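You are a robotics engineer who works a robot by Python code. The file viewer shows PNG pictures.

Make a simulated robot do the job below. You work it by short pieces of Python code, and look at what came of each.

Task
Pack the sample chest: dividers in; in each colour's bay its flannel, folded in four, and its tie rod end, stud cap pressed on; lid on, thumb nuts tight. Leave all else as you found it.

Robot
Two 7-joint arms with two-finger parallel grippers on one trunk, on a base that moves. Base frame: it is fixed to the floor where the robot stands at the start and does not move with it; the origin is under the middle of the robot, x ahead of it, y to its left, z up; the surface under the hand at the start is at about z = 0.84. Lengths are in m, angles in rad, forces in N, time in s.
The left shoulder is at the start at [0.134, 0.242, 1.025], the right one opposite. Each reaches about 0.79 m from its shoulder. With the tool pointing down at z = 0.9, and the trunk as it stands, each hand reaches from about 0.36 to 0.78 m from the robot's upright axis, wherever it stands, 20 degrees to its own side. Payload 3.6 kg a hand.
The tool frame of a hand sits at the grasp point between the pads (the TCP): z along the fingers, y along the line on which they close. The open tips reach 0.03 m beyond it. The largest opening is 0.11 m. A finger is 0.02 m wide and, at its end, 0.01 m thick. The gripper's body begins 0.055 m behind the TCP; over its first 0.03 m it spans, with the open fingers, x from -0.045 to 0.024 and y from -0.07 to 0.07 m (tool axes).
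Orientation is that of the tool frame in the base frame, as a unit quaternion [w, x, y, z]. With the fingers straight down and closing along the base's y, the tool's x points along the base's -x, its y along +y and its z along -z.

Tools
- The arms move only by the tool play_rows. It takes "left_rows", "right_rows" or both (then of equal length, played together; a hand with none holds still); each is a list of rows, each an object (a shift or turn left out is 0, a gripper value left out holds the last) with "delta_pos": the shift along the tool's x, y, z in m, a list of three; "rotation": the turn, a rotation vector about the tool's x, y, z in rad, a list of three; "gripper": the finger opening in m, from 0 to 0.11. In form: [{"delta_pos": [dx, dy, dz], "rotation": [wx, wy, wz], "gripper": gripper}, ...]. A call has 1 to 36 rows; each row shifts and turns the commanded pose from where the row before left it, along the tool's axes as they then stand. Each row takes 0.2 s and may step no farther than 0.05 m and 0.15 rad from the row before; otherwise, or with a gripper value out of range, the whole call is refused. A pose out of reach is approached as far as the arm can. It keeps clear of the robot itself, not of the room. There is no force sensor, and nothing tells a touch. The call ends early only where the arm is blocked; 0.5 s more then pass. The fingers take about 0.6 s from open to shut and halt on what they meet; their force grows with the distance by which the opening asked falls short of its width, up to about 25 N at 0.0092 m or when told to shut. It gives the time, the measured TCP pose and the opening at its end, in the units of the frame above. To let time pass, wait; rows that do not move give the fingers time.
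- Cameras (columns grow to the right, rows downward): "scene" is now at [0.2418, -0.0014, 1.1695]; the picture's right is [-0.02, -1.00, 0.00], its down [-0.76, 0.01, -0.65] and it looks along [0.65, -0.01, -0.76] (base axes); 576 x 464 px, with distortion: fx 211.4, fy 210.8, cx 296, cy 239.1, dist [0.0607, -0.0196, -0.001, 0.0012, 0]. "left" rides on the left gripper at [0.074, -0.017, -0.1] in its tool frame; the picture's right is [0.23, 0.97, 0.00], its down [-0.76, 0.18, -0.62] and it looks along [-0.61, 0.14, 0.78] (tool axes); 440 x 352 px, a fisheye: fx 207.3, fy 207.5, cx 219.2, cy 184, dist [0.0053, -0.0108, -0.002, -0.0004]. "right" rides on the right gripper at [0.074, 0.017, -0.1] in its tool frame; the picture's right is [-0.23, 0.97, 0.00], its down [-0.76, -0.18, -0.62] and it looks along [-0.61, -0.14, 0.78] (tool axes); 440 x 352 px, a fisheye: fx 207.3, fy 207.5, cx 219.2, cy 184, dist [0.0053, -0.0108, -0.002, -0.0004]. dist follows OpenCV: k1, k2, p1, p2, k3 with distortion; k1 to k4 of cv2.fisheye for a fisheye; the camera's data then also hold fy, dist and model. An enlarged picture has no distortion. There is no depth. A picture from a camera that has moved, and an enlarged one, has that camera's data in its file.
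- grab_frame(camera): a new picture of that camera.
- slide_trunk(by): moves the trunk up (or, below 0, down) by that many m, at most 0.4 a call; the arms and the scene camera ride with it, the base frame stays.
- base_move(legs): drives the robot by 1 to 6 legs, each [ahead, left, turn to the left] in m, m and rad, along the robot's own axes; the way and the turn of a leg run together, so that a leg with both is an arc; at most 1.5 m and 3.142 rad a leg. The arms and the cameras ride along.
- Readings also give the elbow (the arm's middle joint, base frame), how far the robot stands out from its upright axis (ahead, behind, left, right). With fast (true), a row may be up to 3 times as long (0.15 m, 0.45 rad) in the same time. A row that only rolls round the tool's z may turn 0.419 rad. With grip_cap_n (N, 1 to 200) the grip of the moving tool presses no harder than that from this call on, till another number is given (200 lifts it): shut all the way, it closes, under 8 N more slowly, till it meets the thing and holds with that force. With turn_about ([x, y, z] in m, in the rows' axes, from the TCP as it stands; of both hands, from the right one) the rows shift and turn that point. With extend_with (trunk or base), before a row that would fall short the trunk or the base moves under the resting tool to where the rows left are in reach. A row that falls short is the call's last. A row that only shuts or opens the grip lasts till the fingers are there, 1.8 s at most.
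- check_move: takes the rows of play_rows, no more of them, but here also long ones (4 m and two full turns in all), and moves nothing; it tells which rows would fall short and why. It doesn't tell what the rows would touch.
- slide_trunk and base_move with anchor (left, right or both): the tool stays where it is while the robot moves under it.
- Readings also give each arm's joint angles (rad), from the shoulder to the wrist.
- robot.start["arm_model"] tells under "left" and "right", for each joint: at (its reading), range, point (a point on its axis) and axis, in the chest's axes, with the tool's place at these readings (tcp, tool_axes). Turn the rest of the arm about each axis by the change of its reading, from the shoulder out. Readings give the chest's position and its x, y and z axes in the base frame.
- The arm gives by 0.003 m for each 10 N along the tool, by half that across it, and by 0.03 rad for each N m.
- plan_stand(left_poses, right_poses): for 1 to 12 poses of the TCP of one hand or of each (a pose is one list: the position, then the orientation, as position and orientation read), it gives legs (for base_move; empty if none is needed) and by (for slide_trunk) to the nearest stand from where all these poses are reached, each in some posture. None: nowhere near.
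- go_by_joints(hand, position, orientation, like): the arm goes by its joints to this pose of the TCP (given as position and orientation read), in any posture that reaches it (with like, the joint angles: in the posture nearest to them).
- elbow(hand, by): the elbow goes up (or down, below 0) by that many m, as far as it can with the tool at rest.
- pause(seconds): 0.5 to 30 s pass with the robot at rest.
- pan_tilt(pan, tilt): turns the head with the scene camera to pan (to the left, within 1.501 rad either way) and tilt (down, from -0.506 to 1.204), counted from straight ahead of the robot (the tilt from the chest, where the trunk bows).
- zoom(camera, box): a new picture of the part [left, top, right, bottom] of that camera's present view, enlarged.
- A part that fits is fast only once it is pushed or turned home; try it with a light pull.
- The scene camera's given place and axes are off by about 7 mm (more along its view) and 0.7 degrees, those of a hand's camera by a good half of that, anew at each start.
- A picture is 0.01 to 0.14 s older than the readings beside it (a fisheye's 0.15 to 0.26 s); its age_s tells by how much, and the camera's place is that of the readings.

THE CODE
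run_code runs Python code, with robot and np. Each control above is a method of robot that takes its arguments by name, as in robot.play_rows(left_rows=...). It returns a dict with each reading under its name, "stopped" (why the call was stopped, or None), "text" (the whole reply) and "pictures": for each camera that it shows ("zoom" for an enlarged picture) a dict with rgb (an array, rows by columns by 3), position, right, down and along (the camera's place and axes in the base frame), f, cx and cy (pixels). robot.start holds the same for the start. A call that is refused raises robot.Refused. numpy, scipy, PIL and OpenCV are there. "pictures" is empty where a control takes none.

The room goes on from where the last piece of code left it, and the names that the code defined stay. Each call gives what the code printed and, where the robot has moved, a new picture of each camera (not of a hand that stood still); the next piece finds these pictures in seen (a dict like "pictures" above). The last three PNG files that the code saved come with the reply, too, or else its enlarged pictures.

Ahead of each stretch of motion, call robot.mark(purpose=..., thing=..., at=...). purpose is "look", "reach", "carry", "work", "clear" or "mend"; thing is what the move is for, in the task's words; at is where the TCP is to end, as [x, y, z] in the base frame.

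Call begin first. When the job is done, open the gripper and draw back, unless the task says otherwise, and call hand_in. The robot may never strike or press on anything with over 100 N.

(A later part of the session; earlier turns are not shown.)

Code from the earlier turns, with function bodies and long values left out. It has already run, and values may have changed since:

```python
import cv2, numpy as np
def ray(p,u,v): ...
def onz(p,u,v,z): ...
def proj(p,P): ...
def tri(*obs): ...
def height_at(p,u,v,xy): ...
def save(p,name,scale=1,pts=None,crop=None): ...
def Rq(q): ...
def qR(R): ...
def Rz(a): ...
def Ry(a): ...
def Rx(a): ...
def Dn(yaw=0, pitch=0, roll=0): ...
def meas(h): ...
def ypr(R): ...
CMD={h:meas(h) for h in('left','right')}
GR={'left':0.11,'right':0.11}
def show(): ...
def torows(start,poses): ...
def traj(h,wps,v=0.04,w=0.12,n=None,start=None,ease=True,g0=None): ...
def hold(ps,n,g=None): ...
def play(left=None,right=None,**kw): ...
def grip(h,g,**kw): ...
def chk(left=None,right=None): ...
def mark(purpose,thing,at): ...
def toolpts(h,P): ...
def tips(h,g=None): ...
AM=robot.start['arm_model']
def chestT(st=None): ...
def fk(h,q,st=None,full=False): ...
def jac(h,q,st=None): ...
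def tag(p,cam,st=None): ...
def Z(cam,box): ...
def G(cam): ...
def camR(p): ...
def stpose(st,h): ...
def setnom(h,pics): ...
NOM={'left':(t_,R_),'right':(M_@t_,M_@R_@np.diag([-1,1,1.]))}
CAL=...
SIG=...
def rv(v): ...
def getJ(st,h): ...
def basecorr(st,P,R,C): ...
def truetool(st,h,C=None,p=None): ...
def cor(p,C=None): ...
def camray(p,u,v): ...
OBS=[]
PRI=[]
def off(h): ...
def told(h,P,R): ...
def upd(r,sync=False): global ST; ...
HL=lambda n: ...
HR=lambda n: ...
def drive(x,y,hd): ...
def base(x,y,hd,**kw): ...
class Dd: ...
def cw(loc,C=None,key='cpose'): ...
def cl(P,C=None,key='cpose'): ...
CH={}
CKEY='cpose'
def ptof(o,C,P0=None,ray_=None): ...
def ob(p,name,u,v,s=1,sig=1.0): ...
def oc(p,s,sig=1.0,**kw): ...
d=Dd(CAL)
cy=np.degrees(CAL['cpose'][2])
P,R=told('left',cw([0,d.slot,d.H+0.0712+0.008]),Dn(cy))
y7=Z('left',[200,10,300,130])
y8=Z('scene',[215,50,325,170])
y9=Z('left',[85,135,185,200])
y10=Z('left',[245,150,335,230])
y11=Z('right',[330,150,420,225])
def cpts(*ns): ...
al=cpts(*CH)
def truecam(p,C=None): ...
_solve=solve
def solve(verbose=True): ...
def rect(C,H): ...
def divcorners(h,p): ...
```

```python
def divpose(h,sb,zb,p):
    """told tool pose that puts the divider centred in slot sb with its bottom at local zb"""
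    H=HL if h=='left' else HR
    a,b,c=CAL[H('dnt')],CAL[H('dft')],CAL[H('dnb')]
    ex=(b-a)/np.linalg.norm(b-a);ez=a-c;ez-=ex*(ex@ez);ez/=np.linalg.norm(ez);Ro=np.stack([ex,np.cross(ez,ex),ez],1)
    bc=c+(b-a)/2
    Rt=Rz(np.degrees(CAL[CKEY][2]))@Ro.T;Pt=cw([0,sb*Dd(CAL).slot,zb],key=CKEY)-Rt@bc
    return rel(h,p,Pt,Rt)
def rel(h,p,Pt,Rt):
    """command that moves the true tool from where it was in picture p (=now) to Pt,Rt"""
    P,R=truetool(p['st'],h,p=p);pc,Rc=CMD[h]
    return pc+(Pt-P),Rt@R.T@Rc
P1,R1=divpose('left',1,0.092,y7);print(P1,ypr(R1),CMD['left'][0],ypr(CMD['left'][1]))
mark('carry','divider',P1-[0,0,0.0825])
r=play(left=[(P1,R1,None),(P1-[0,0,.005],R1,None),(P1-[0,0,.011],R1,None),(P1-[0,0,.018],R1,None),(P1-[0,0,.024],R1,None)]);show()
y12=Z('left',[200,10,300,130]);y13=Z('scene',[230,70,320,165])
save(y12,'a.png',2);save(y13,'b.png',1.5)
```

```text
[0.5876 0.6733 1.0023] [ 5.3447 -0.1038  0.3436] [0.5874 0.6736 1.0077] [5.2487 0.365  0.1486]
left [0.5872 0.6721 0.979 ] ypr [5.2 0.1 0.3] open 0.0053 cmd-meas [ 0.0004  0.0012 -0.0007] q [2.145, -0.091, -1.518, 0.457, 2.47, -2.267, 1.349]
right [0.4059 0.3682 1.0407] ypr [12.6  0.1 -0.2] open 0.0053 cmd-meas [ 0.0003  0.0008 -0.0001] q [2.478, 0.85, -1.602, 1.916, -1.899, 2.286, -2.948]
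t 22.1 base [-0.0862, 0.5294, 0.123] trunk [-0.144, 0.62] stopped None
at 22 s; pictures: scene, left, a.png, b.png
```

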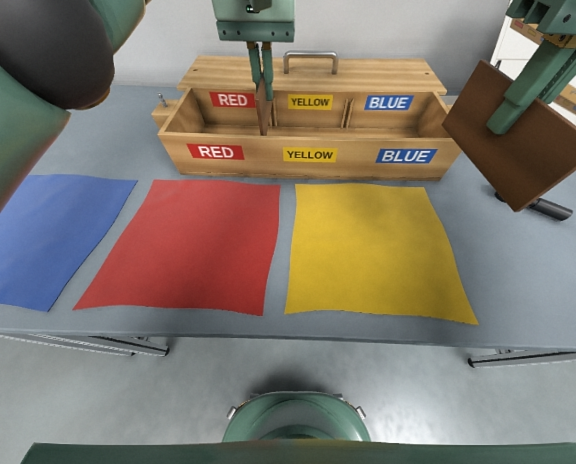

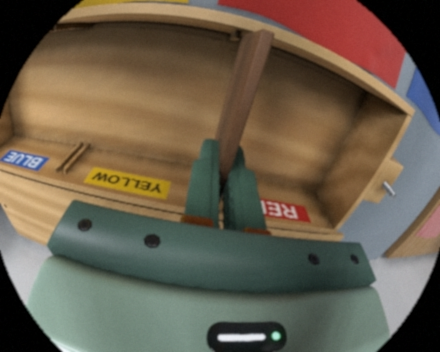

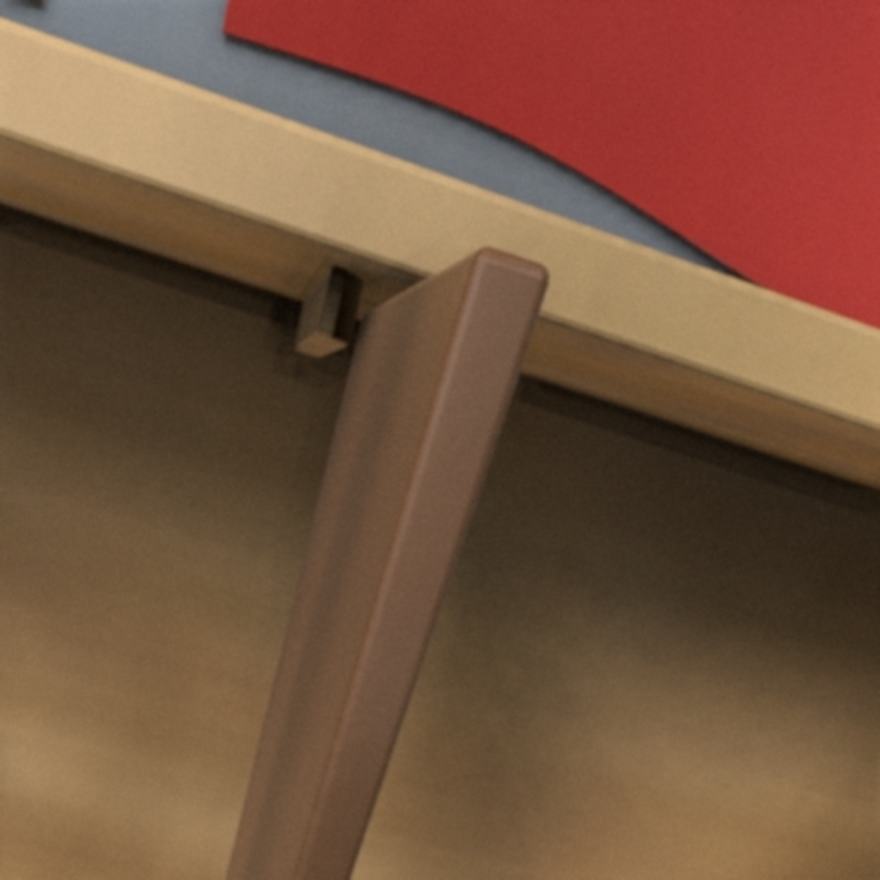

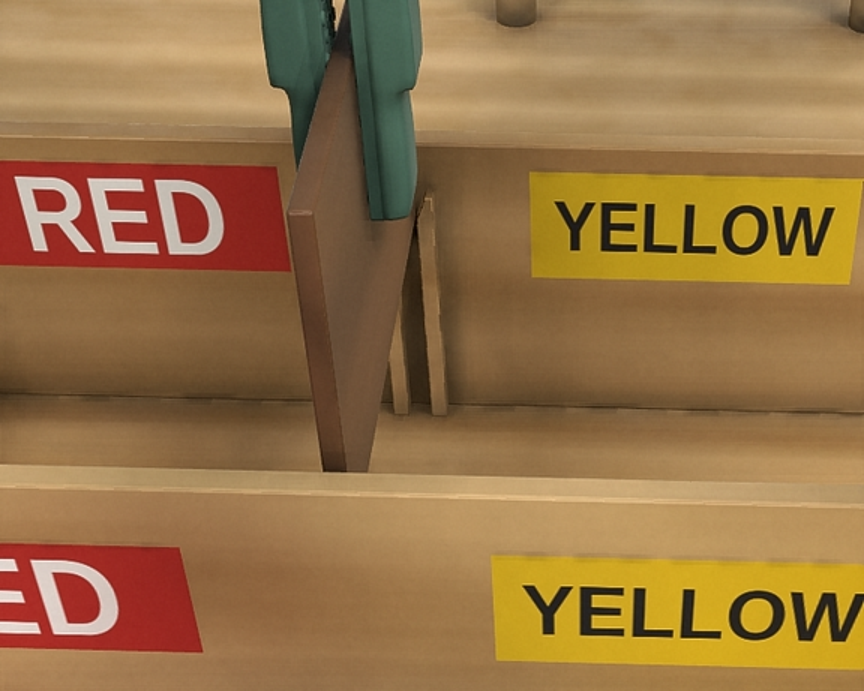

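```python
mark('work','divider',P1-[0,0,0.085])
r=play(left=[(P1-[0,0,z],R1,None) for z in(.032,.044,.058,.070,.078,.083,.085)]);show()
y12=Z('left',[200,10,300,130]);y13=Z('scene',[230,70,320,165])
save(y12,'a.png',2);save(y13,'b.png',1.5)
print(divcorners('left',y12))
```

```text
left [0.5877 0.6724 0.9203] ypr [5.  0.1 0.1] open 0.0053 cmd-meas [-0.0001  0.0009 -0.003 ] q [2.04, 0.0, -1.529, 0.656, 2.347, -2.114, 1.353]
right [0.4054 0.368  1.041 ] ypr [12.6  0.2 -0.3] open 0.0053 cmd-meas [ 0.0008  0.001  -0.0004] q [2.478, 0.85, -1.602, 1.916, -1.901, 2.286, -2.948]
t 23.6 base [-0.0862, 0.5294, 0.123] trunk [-0.144, 0.62] stopped None
[[-0.0826  0.088   0.0853]
 [ 0.0844  0.0875  0.0859]
 [-0.0824  0.0879  0.0102]
 [ 0.0847  0.0873  0.0108]]
at 24 s; pictures: scene, left, a.png, b.png
```

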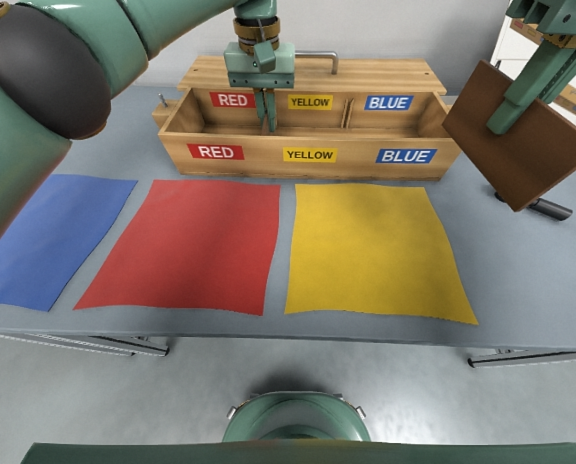

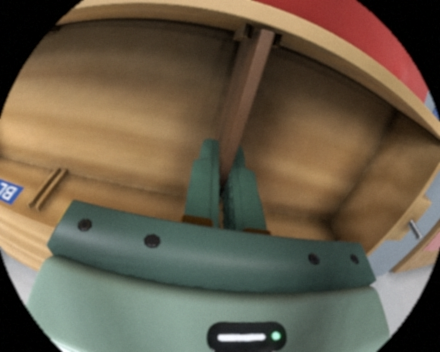

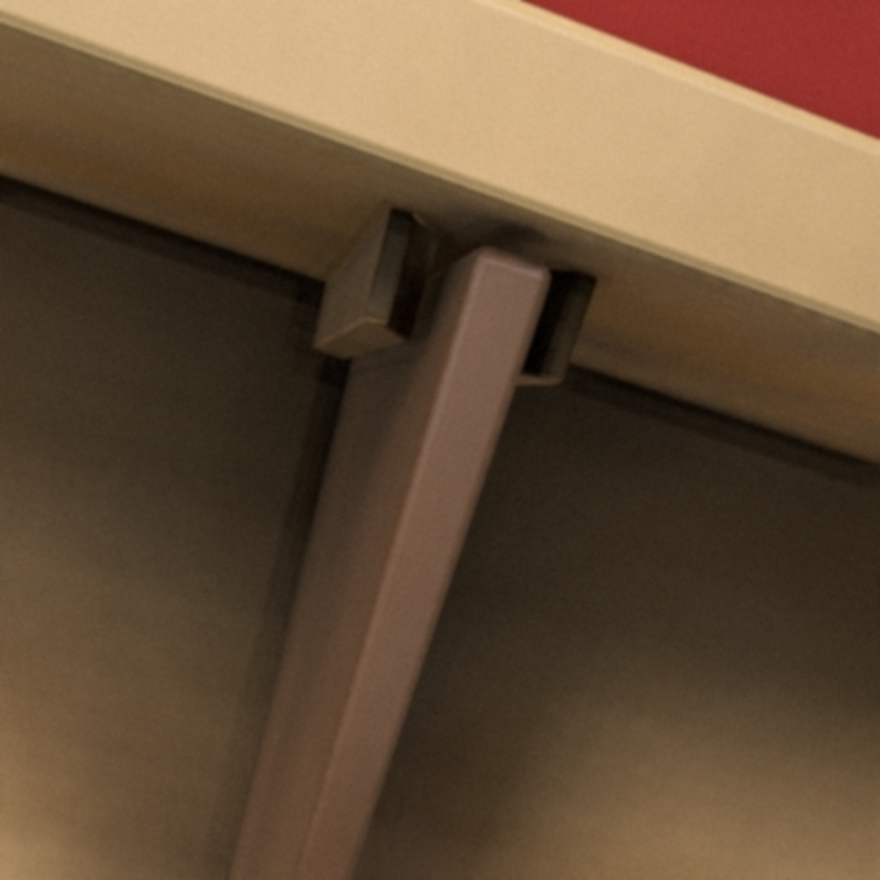

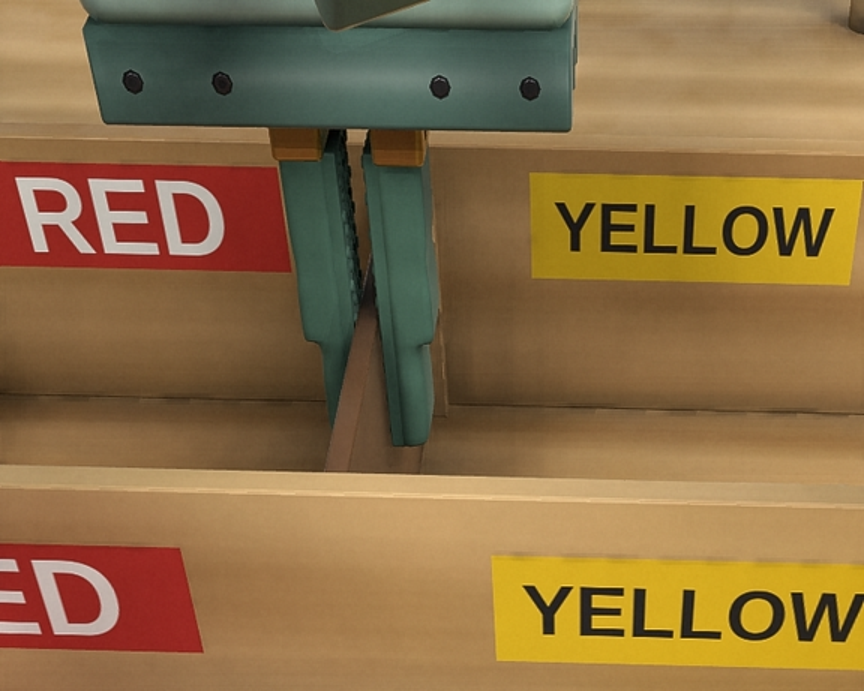

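```python
mark('clear','divider',[0.42,0.76,1.02])
pl=meas('left')[0]
r=play(left=[(pl,R1,0.03),(pl,R1,0.03)])
d=Dd(CAL);cy=np.degrees(CAL['cpose'][2])
P,R=told('right',cw([0,-d.slot,d.H+0.0712+0.007]),Dn(cy));print(P,ypr(R))
rr=chk(right=[(P,R),(P-[0,0,0.087],R)])
tl=traj('left',[(pl+[0,0,0.05],None),(pl+[-0.04,0.02,0.085],Dn(0)),([0.42,0.76,1.02],Dn(-30))])
tr=traj('right',[(P+[-0.035,-0.02,0.015],R),(P,R)])
tr=[(CMD['right'][0],CMD['right'][1],None)]*2+tr
mark('carry','divider',P)
r=play(left=tl,right=tr);show()
y14=Z('right',[140,10,240,130]);y15=Z('scene',[295,50,405,170]);y16=Z('right',[250,130,350,200])
al=cpts(*CH)
save(y14,'a.png',2);save(y15,'b.png',2);save(y16,'c.png',2,proj(cor(y16),al))
```

```text
[0.6029 0.4996 1.0036] [ 5.3493 -0.2318 -0.2772]
right hand would fall short: row 1, 2 (row 1: joint 7 at its end (1 is at the shoulder); short by 0.075 m and 0.017 rad; another posture of the arm reaches the last pose; with extend_with the robot looks for a place from which the rows are in reach)
left [0.4325 0.7531 1.0199] ypr [-27.2  -0.    0.1] open 0.0304 cmd-meas [-0.0125  0.0069  0.0001] q [2.222, 0.585, -1.424, 1.627, 2.773, -2.391, 1.412]
right [0.5409 0.4613 1.0249] ypr [ 6.   0.3 -0.1] open 0.0053 cmd-meas [ 0.062   0.0383 -0.0213] q [2.557, 0.332, -2.08, 1.23, -1.522, 1.899, -3.0]
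t 26.5 base [-0.0862, 0.5294, 0.123] trunk [-0.144, 0.62] stopped None
at 26 s; pictures: scene, right, left, a.png, b.png, c.png
```

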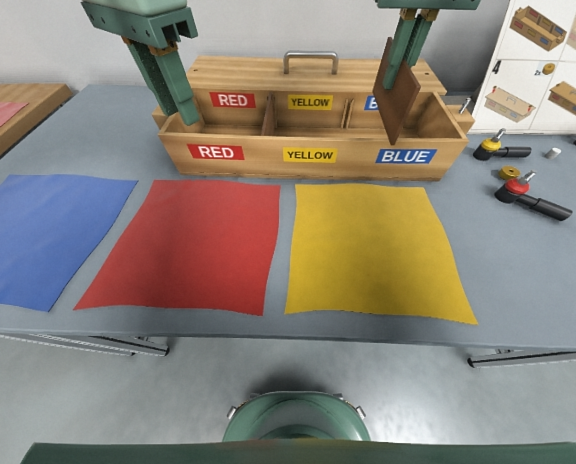

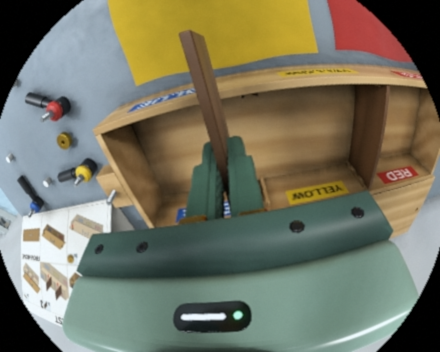

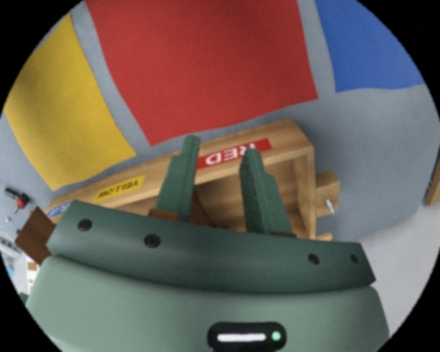

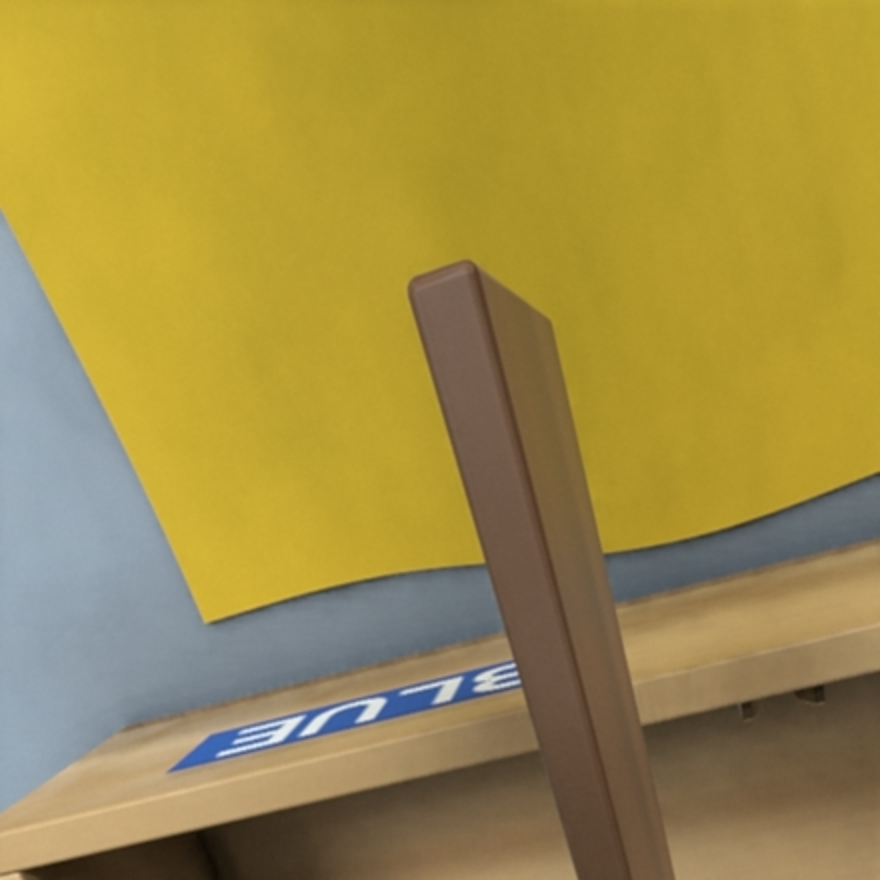

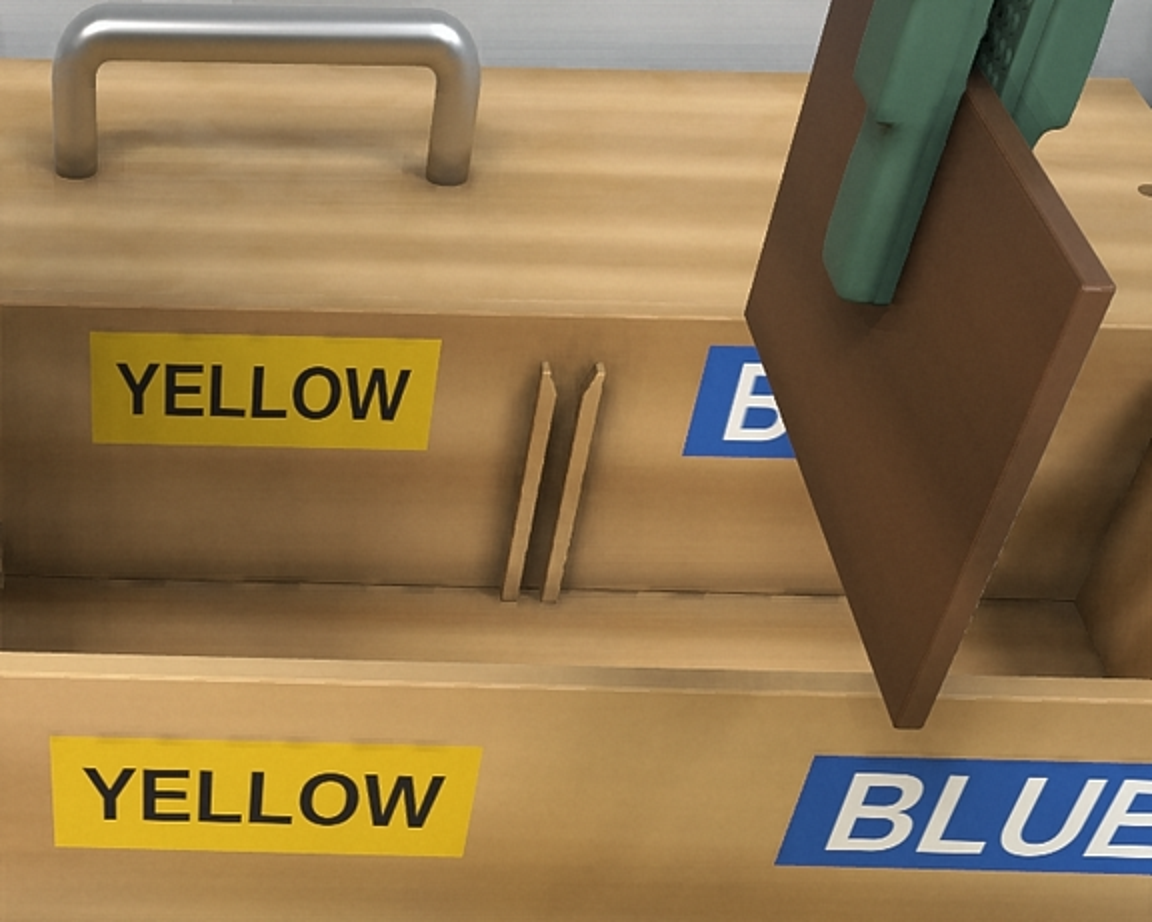

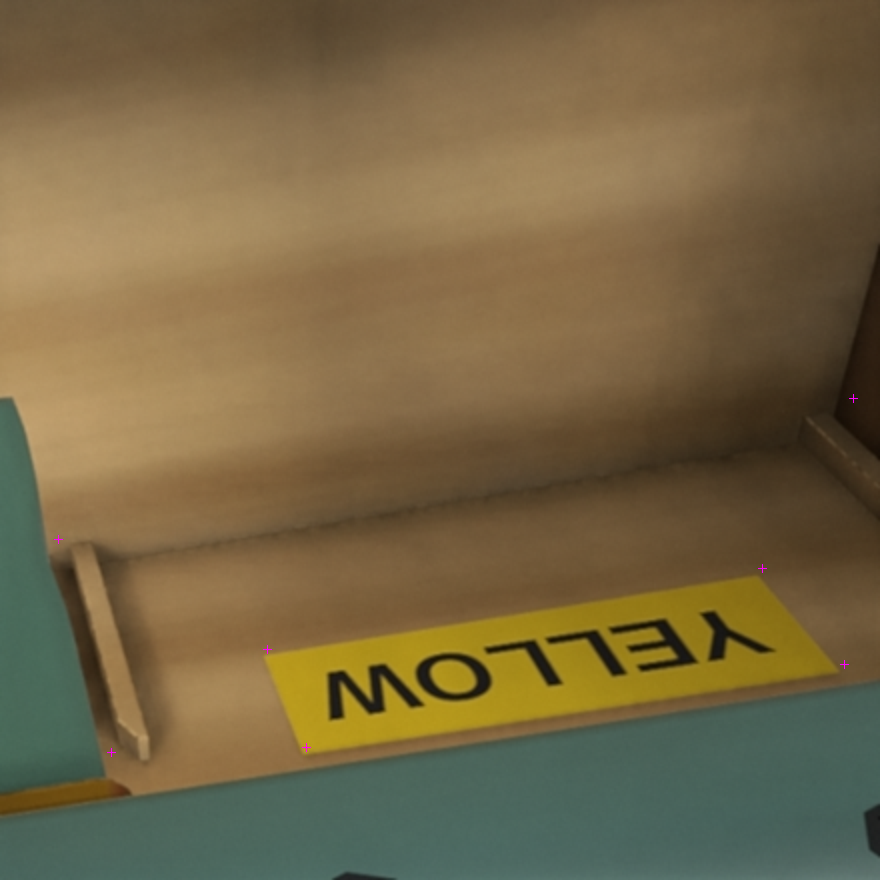

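```python
print(r['text'][:400]); upd(r,True)
def lim(h): return np.array(AM[h]['range'])
def fkj(h,q,st=None):
    P,R,pts,axs=fk(h,q,st,True);return P,R,np.vstack([np.cross(axs,P-pts).T,axs.T]),pts
_AX={h:[np.array(a)/np.linalg.norm(a) for a in AM[h]['axis']] for h in('left','right')}
_PT={h:np.array(AM[h]['point']) for h in('left','right')}
def fk(h,q,st=None,full=False):
    m=AM[h];R=np.eye(3);t=np.zeros(3);pts=np.zeros((7,3));axs=np.zeros((7,3))
    for i in range(7):
        a=_AX[h][i];p=_PT[h][i];pts[i]=R@p+t;axs[i]=R@a
        Ri=cv2.Rodrigues(a*(q[i]-m['at'][i]))[0];t=t+R@(p-Ri@p);R=R@Ri
    c,C=chestT(st)
    P=c+C@(R@np.array(m['tcp'])+t);RR=C@R@np.array(m['tool_axes']).T
    if full: return P,RR,c+pts@C.T,axs@C.T
    return P,RR
def ik(h,P,R,q0,st=None,it=60,center=0.0):
    q=np.array(q0,float);L=lim(h)
    for i in range(it):
        p,r_,J,_=fkj(h,q,st);e=np.r_[P-p,cv2.Rodrigues(R@r_.T)[0].ravel()*0.3];J=J*np.r_[1,1,1,.3,.3,.3][:,None]
        if np.linalg.norm(e)<3e-4 and (not center or i>15): break
        Ji=J.T@np.linalg.inv(J@J.T+1e-4*np.eye(6));dq=Ji@e
        if center and i<it-10:
            m=0.5;g=np.maximum(0,L[:,0]+m-q)-np.maximum(0,q-L[:,1]+m);dq+=(np.eye(7)-Ji@J)@g*center
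        q=np.clip(q+dq*min(1,0.4/np.abs(dq).max()),L[:,0]+.01,L[:,1]-.01)
    return q,np.linalg.norm(e)
def margin(h,q): L=lim(h);return float(np.minimum(q-L[:,0],L[:,1]-q).min())
def iks(h,P,R,n=60,st=None):
    rng=np.random.default_rng(0);L=lim(h);out=[]
    for k in range(n):
        q0=rng.uniform(L[:,0],L[:,1]);q0[:4]=np.array([2.4,.5,-1.7,1.5])+rng.normal(0,.2,4)
        q,e=ik(h,np.array(P,float),R,q0,st,center=0.3)
        if e<1e-3 and not any(np.abs(q-o).max()<0.6 for o in out): out.append(q)
    return out
for nm,(P_,R_) in dict(slot=(P,R),near90=([0.285,0.335,0.87],Dn(95)),far90=([0.49,0.36,0.87],Dn(95)),nearm90=([0.285,0.335,0.87],Dn(-85)),farm90=([0.49,0.36,0.87],Dn(-85))).items():
    print(nm)
    for q in iks('right',P_,R_): print('  ',q.round(2),round(margin('right',q),2),fkj('right',q)[3][3].round(2))
```

```text
t: 26.5
left_position: [0.4325, 0.7531, 1.0199]
left_orientation: [0.0, 0.235, 0.972, 0.001]
left_opening: 0.0304
left_joint angles: [2.222, 0.585, -1.424, 1.627, 2.773, -2.391, 1.412]
left_elbow: [0.2581, 0.964, 1.117]
right_position: [0.5409, 0.4613, 1.0249]
right_orientation: [0.003, -0.052, 0.999, -0.001]
right_opening: 0.0053
right_joint angles: [2.557, 0.332, -2.08, 1.23, -1.522, 1.899, -3.0
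slot
   [ 2.15  0.09 -1.43  0.66 -2.45  2.4   2.85] 0.15 [0.38 0.34 1.11]
   [ 2.2   0.1  -1.59  0.66  2.59 -2.3   1.45] 0.27 [0.37 0.34 1.12]
   [ 2.41  0.01 -2.31  0.66 -1.35  1.97  2.99] 0.02 [0.35 0.36 1.16]
near90
far90
code30:25: RuntimeWarning: divide by zero encountered in scalar divide
  q=np.clip(q+dq*min(1,0.4/np.abs(dq).max()),L[:,0]+.01,L[:,1]-.01)
   [ 2.05  0.85 -1.66  1.8  -2.09  1.91  1.94] 0.71 [0.33 0.12 1.06]
   [ 1.99  0.85 -1.59  1.8   2.29 -1.97  0.07] 0.57 [0.33 0.12 1.05]
   [ 2.49  0.71 -2.28  1.8  -1.59  1.44  2.06] 0.29 [0.32 0.15 1.15]
   [ 2.45  0.74 -2.21  1.8   2.35 -1.49 -0.22] 0.35 [0.32 0.14 1.14]
nearm90
farm90
   [ 1.76  0.83 -1.27  1.8  -2.41  2.23 -1.37] 0.45 [0.33 0.12 1.  ]
   [ 2.25  0.82 -1.93  1.8  -1.88  1.71 -1.13] 0.64 [0.32 0.13 1.1 ]
   [ 2.48  0.72 -2.26  1.8   2.37 -1.46  2.89] 0.11 [0.32 0.14 1.15]
   [ 1.58  0.77 -1.02  1.8   2.4  -2.5  -2.75] 0.25 [0.33 0.14 0.96]
at 26 s; pictures: none, as the robot has not moved
```

```python
def play(left=None,right=None,check=True,**kw):
    T={h:list(t) for h,t in(('left',left),('right',right)) if t}
    N=max(len(t) for t in T.values())
    for h in T: T[h]+=hold(T[h],N-len(T[h]))
    for i in range(0,N,36):
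        a={h+'_rows':torows(CMD[h],T[h][i:i+36]) for h in T}
        if check:
            c=robot.check_move(**a)['text']
            if 'every row is in reach' not in c: raise RuntimeError(c)
        r=robot.play_rows(**a,**kw); upd(r)
        for h in T:
            CMD[h]=(np.array(T[h][i:i+36][-1][0]),T[h][i:i+36][-1][1])
            for x in T[h][i:i+36]:
                if x[2] is not None: GR[h]=float(x[2])
        extra=[l for l in r['text'].split('\n') if l.split(':')[0] not in r]
        if extra: print('NOTE',extra)
        if r['stopped'] or any(np.linalg.norm(CMD[h][0]-meas(h)[0])>0.02 for h in T):
            print('STOPPED/SHORT',r['stopped']); upd(r,True); raise RuntimeError('stopped')
    return r
def grip(h,g,**kw): return play(**{h:[(CMD[h][0],CMD[h][1],g)]},check=False,**kw)
oc(y15,2,oYTL=(50,736),oYTR=(482,747),oYBL=(55,846),oYBR=(463,857),iYTL=(90,332),iYBR=(428,450),oBTL=(816,756),oBBL=(775,864),iBTL=(710,346))
ob(y15,HR('dnt'),1097,288,2);ob(y15,HR('dnb'),908,728,2)
ob(y14,HR('dnt'),440,267,2,1.5);oc(y14,2,oBBR=(212,734),oBTR=(167,772),L_no=[(2,835),(878,622)],L_ni=[(60,857),(878,665)])
oc(y16,2,iYBR=(264,656),iYTR=(302,754),iYBL=(759,575),iYTL=(839,673))
solve(['cpose','right','qright',HR('dnt'),HR('dnb'),HR('dft')])
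p0,R0=CMD['right']
Pt=cw([0,-d.slot,d.H+0.0712+0.007]);Rt=Dn(cy-180)
q,e=ik('right',Pt,Rt,[2.3,.1,-1.8,.66,-2,2.2,-.3]);dd=jac('right',q)@CAL['qright'];print(q,dd)
P=Pt-dd[:3];R=rv(-dd[3:])@Rt
t1=[(p0,R0@Rz(a),None) for a in(12,34,56,78,98,112)]
t2=traj('right',[(P+[-0.015,-0.01,0.012],Dn(cy-160)),(P,R)],start=t1[-1][:2],w=0.135)
mark('carry','divider',P)
r=play(right=t1+t2);show()
y17=Z('right',[140,10,240,130]);y18=Z('scene',[295,50,405,170]);y19=G('right')
al=cpts(*CH)
save(y17,'a.png',2);save(y18,'b.png',2);save(y19,'c.png',2.5,proj(cor(y19),al))
```

```text
chi2 87.0 nobs 192 bad []
right [-0.0041  0.0023 -0.0006 -0.0009 -0.0015  0.0005] +- [0.0004 0.0006 0.0008 0.0031 0.0026 0.0026]
qright [ 0.0011  0.0023  0.0045 -0.0012 -0.      0.0006  0.0001] +- [0.0025 0.0026 0.0023 0.0025 0.0024 0.0029 0.003 ]
cpose [0.5964 0.5872 0.0928 0.8397] +- [0.0011 0.0014 0.0023 0.0013]
('h', 'right', 'dnt') [ 0.0834 -0.0001 -0.0041] +- [0.0004 0.0003 0.001 ]
('h', 'right', 'dft') [-0.0834 -0.     -0.0048] +- [0.0008 0.0004 0.0013]
('h', 'right', 'dnb') [0.0831 0.0001 0.0711] +- [0.0006 0.0004 0.0011]
[ 2.2611  0.083  -1.7733  0.6446 -1.9904  2.1955 -0.1866] [ 0.0002 -0.0004  0.0016  0.0056 -0.0006 -0.0021]
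left [0.4325 0.7529 1.0198] ypr [-27.2  -0.1   0.1] open 0.0304 cmd-meas [0.     0.0002 0.0001] q [2.225, 0.585, -1.426, 1.627, 2.777, -2.391, 1.414]
right [0.6042 0.4996 1.0037] ypr [-174.3    0.2    0.2] open 0.0053 cmd-meas [0.0001 0.0004 0.    ] q [2.388, 0.03, -2.204, 0.651, -1.475, 2.011, -0.161]
t 30.1 base [-0.0862, 0.5294, 0.123] trunk [-0.144, 0.62] stopped None
at 30 s; pictures: scene, right, a.png, b.png, c.png
```

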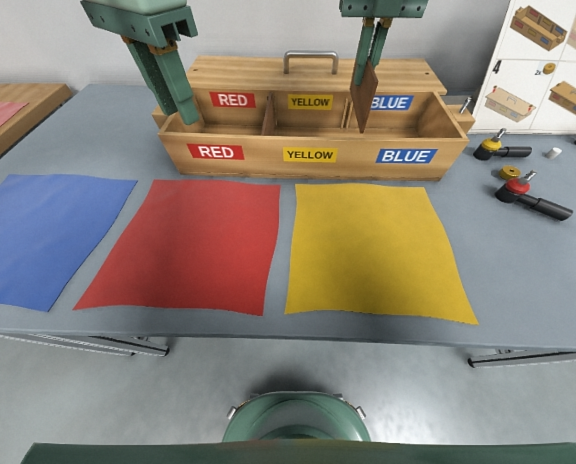

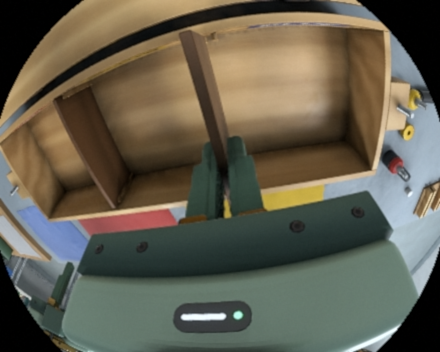

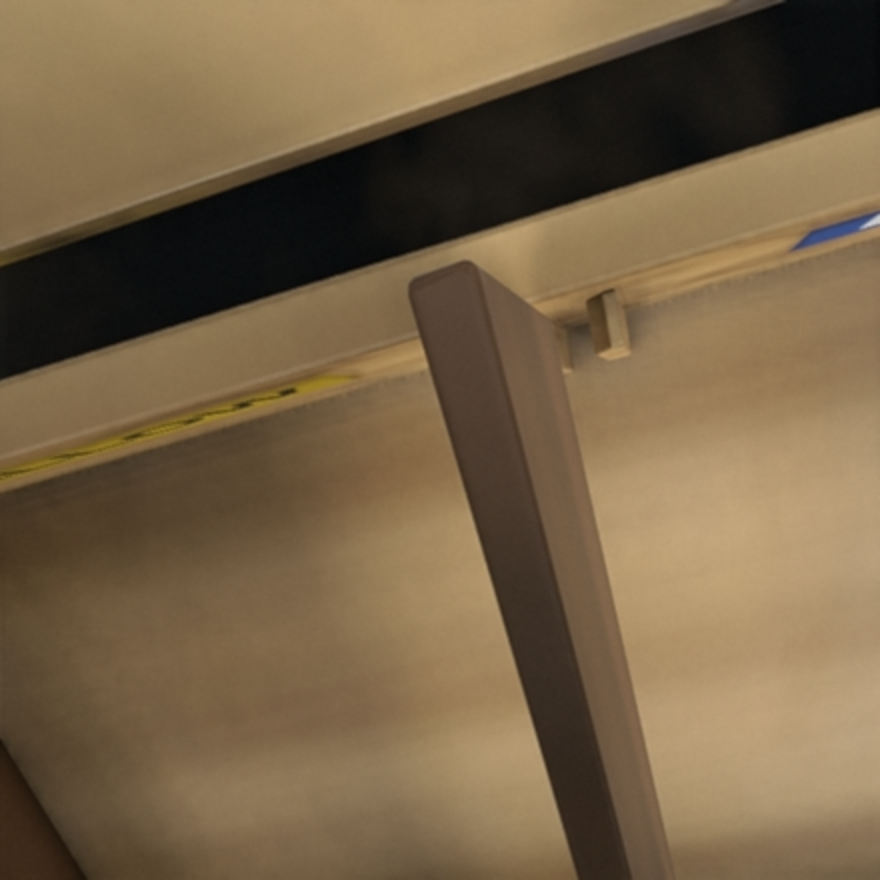

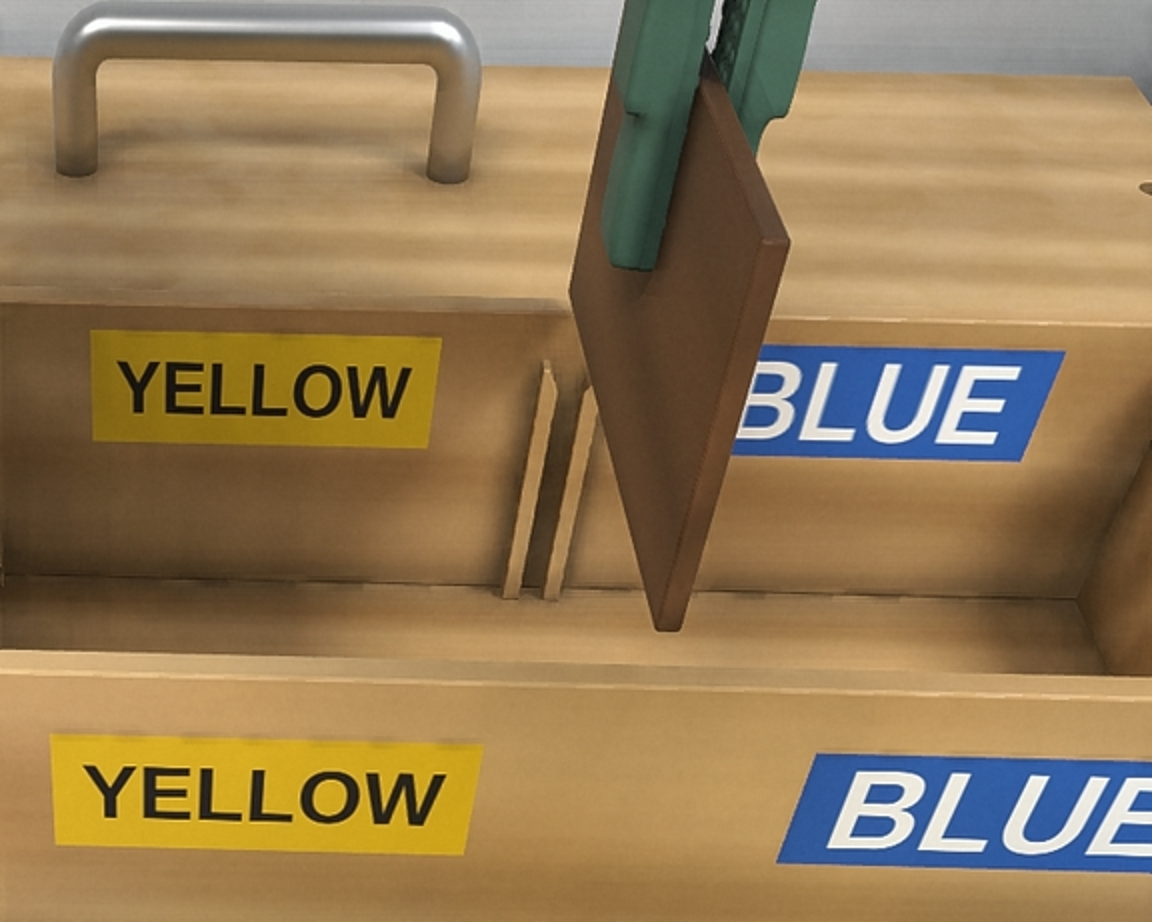

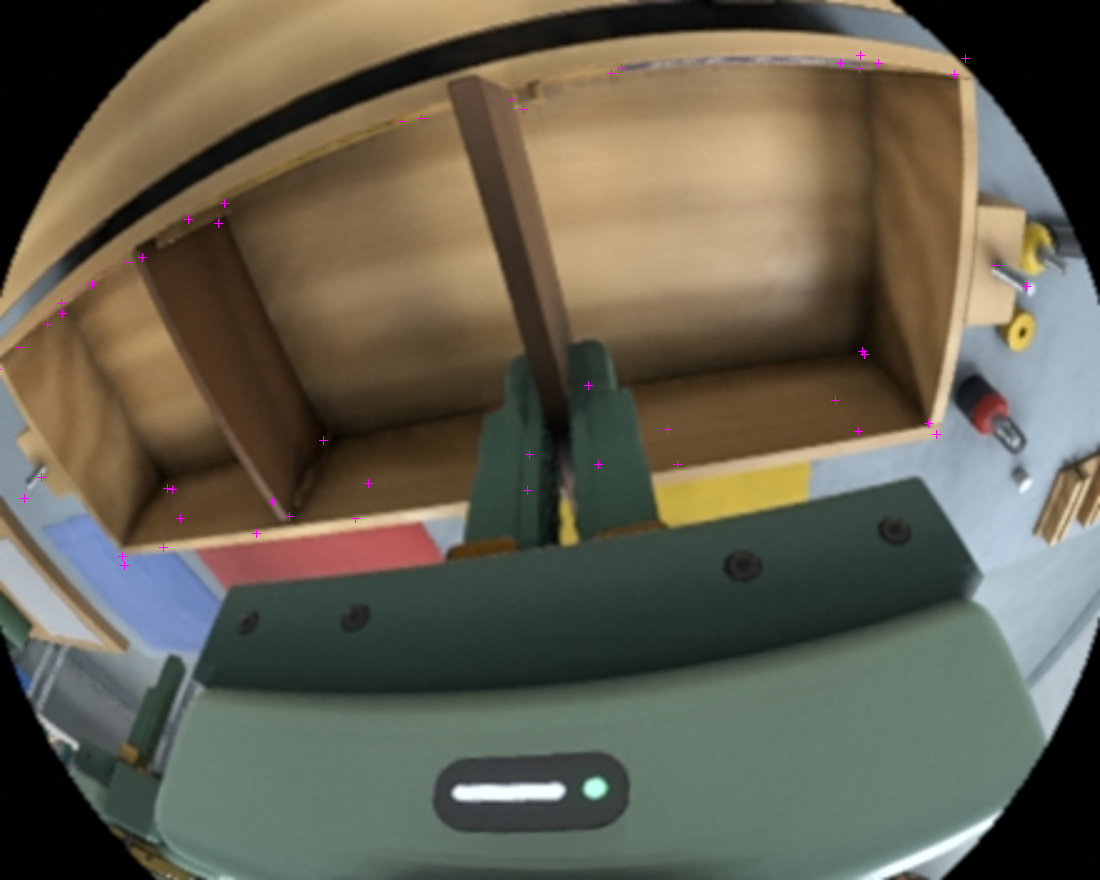

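```python
y20=Z('right',[320,130,400,195]);y21=Z('right',[85,165,190,235]);y22=Z('right',[40,75,130,125])
save(y20,'a.png',2,proj(cor(y20),al));save(y21,'b.png',2,proj(cor(y21),al));save(y22,'c.png',2,proj(cor(y22),al))
```

```text
at 30 s; pictures: a.png, b.png, c.png
```

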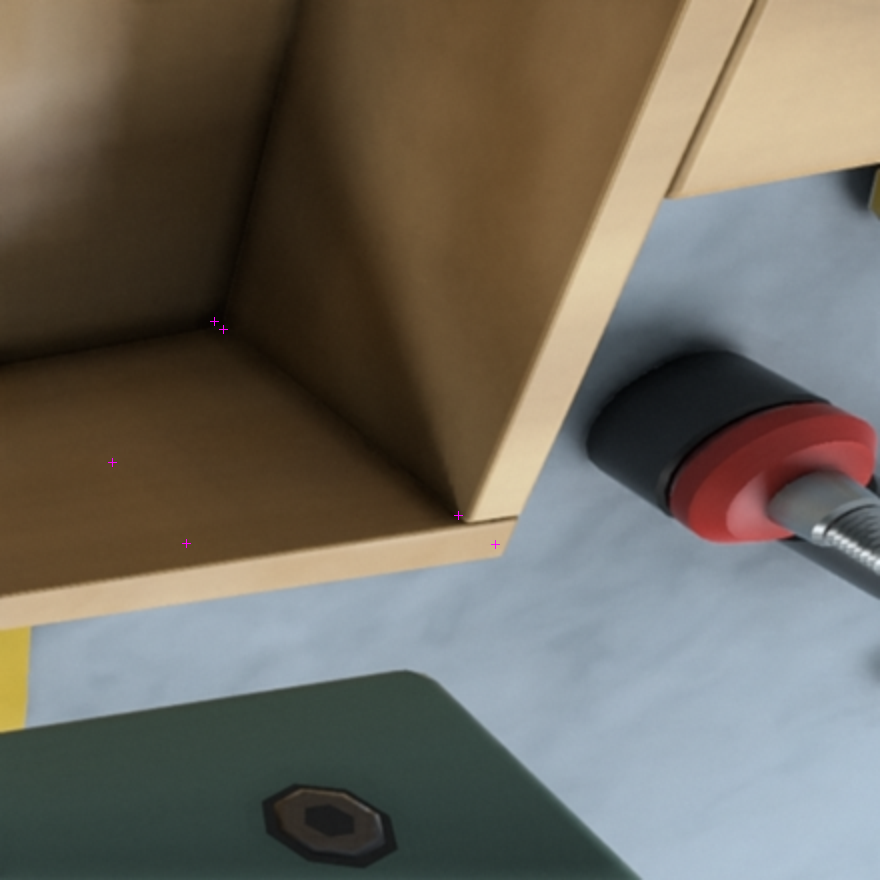

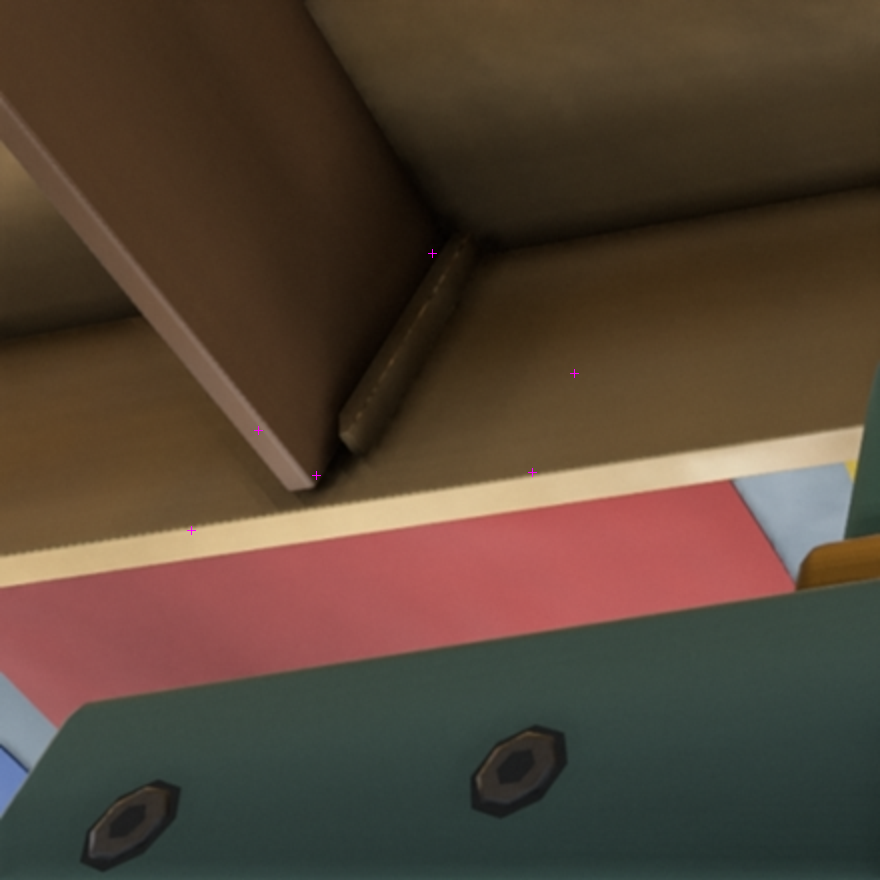

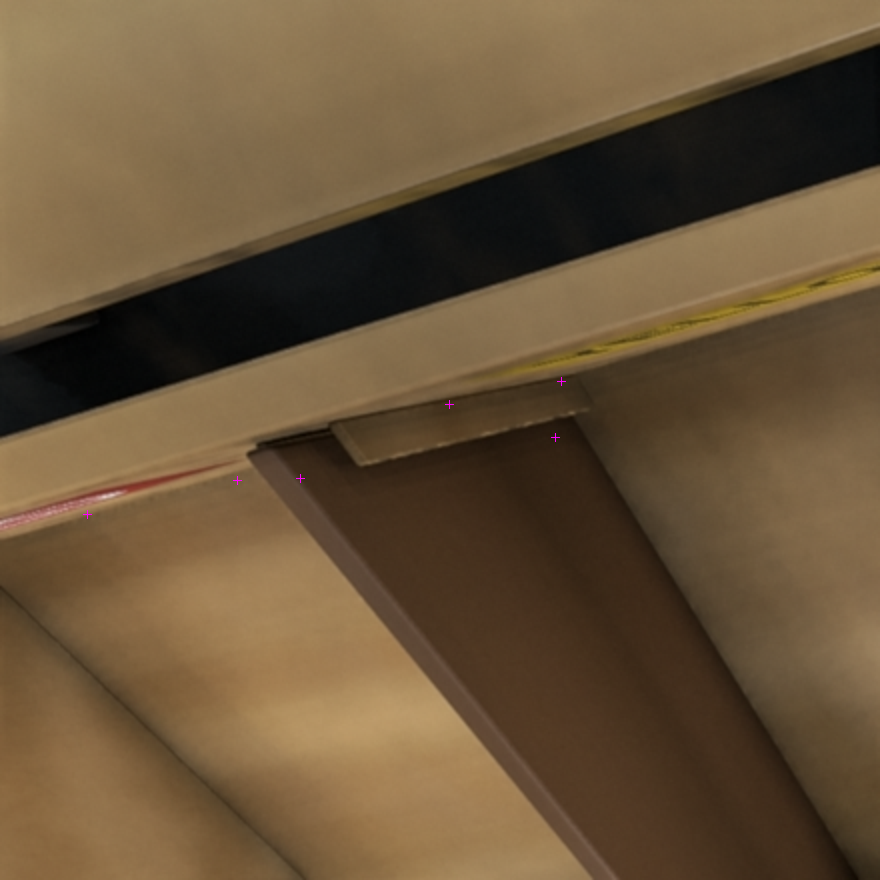

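```python
oc(y20,2,itnr=(467,522),otnr=(500,557),L_no=[(2,630)],L_ni=[(2,597)])
oc(y21,2,L_no=[(2,587),(730,480)],L_ni=[(2,555),(860,426)])
oc(y22,2,L_fo=[(2,436),(878,165)])
oc(y17,2,L_fo=[(2,379),(400,253),(878,109)],L_fi=[(2,461),(410,338),(878,195)])
ob(y17,HR('dnt'),440,267,2,1.5)
ob(y18,HR('dft'),776,241,2);ob(y18,HR('dfb'),667,631,2)
CAL[HR('dfb')]=np.array([-.083,0,.071])
PRI.append(lambda C:(C[HR('dfb')]-(C[HR('dft')]+C[HR('dnb')]-C[HR('dnt')]))/.0002)
oc(y18,2,oYTL=(50,734),oYTR=(483,745),oYBL=(56,844),oYBR=(464,855),iYTL=(91,330),iYBR=(429,448),oBTL=(817,754),oBBL=(776,862),iBTR=(1065,351),iBBR=(1022,462),sbfr=(530,598))
solve(['cpose','right','qright','eright30.1',HR('dnt'),HR('dnb'),HR('dft')]);print(CAL['eright30.1'])
print(divcorners('right',y17))
```

```text
chi2 116.6 nobs 222 bad []
right [-0.0037  0.0017 -0.0001 -0.0043 -0.0036 -0.0035] +- [0.0003 0.0005 0.0007 0.0028 0.002  0.0021]
qright [-0.0008  0.0038  0.008  -0.0031  0.002   0.0004 -0.0021] +- [0.0023 0.0023 0.0018 0.0025 0.002  0.0025 0.0028]
cpose [0.5963 0.5878 0.0935 0.8398] +- [0.0011 0.0012 0.0022 0.0012]
('h', 'right', 'dnt') [ 0.0832 -0.0001 -0.0037] +- [0.0004 0.0002 0.0009]
('h', 'right', 'dft') [-0.0834 -0.0002 -0.0042] +- [0.0007 0.0003 0.0009]
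('h', 'right', 'dnb') [ 0.0829 -0.0001  0.0714] +- [0.0005 0.0004 0.001 ]
[-0.0004 -0.0002 -0.      0.0013  0.0007  0.0047]
[[ 0.0835 -0.0863  0.1688]
 [-0.0831 -0.0883  0.17  ]
 [ 0.0829 -0.0858  0.0937]
 [-0.0837 -0.0878  0.0949]]
at 30 s; pictures: none, as the robot has not moved
```

```python
def divpose(h,sb,zb,p,flip=0):
    H=HL if h=='left' else HR
    a,b,c=CAL[H('dnt')],CAL[H('dft')],CAL[H('dnb')]
    ex=(b-a)/np.linalg.norm(b-a);ez=a-c;ez-=ex*(ex@ez);ez/=np.linalg.norm(ez);Ro=np.stack([ex,np.cross(ez,ex),ez],1)
    bc=c+(b-a)/2
    Rt=Rz(np.degrees(CAL[CKEY][2])+flip)@Ro.T;Pt=cw([0,sb*Dd(CAL).slot,zb],key=CKEY)-Rt@bc
    return rel(h,p,Pt,Rt)
P1,R1=divpose('right',-1,0.092,y17,180);print(P1,ypr(R1),CMD['right'][0],ypr(CMD['right'][1]))
mark('carry','divider',P1-[0,0,0.0825])
r=play(right=[(P1,R1,None),(P1-[0,0,.005],R1,None),(P1-[0,0,.011],R1,None),(P1-[0,0,.018],R1,None),(P1-[0,0,.024],R1,None)]);show()
y23=Z('right',[140,10,240,130]);y24=Z('scene',[305,70,395,165])
save(y23,'a.png',2);save(y24,'b.png',1.5)
```

```text
[0.6043 0.4993 1.0014] [-175.2132   -0.3657    0.7467] [0.6043 0.5    1.0037] [-174.5277    0.0645    0.3149]
left [0.4324 0.753  1.0199] ypr [-27.2  -0.1   0.1] open 0.0304 cmd-meas [0.0001 0.0001 0.    ] q [2.225, 0.585, -1.426, 1.627, 2.777, -2.391, 1.414]
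right [0.6038 0.4993 0.9776] ypr [-174.8   -0.2    0.8] open 0.0053 cmd-meas [ 0.0005  0.     -0.0002] q [2.368, 0.072, -2.18, 0.763, -1.475, 1.906, -0.044]
t 31.6 base [-0.0862, 0.5294, 0.123] trunk [-0.144, 0.62] stopped None
at 32 s; pictures: scene, right, a.png, b.png
```

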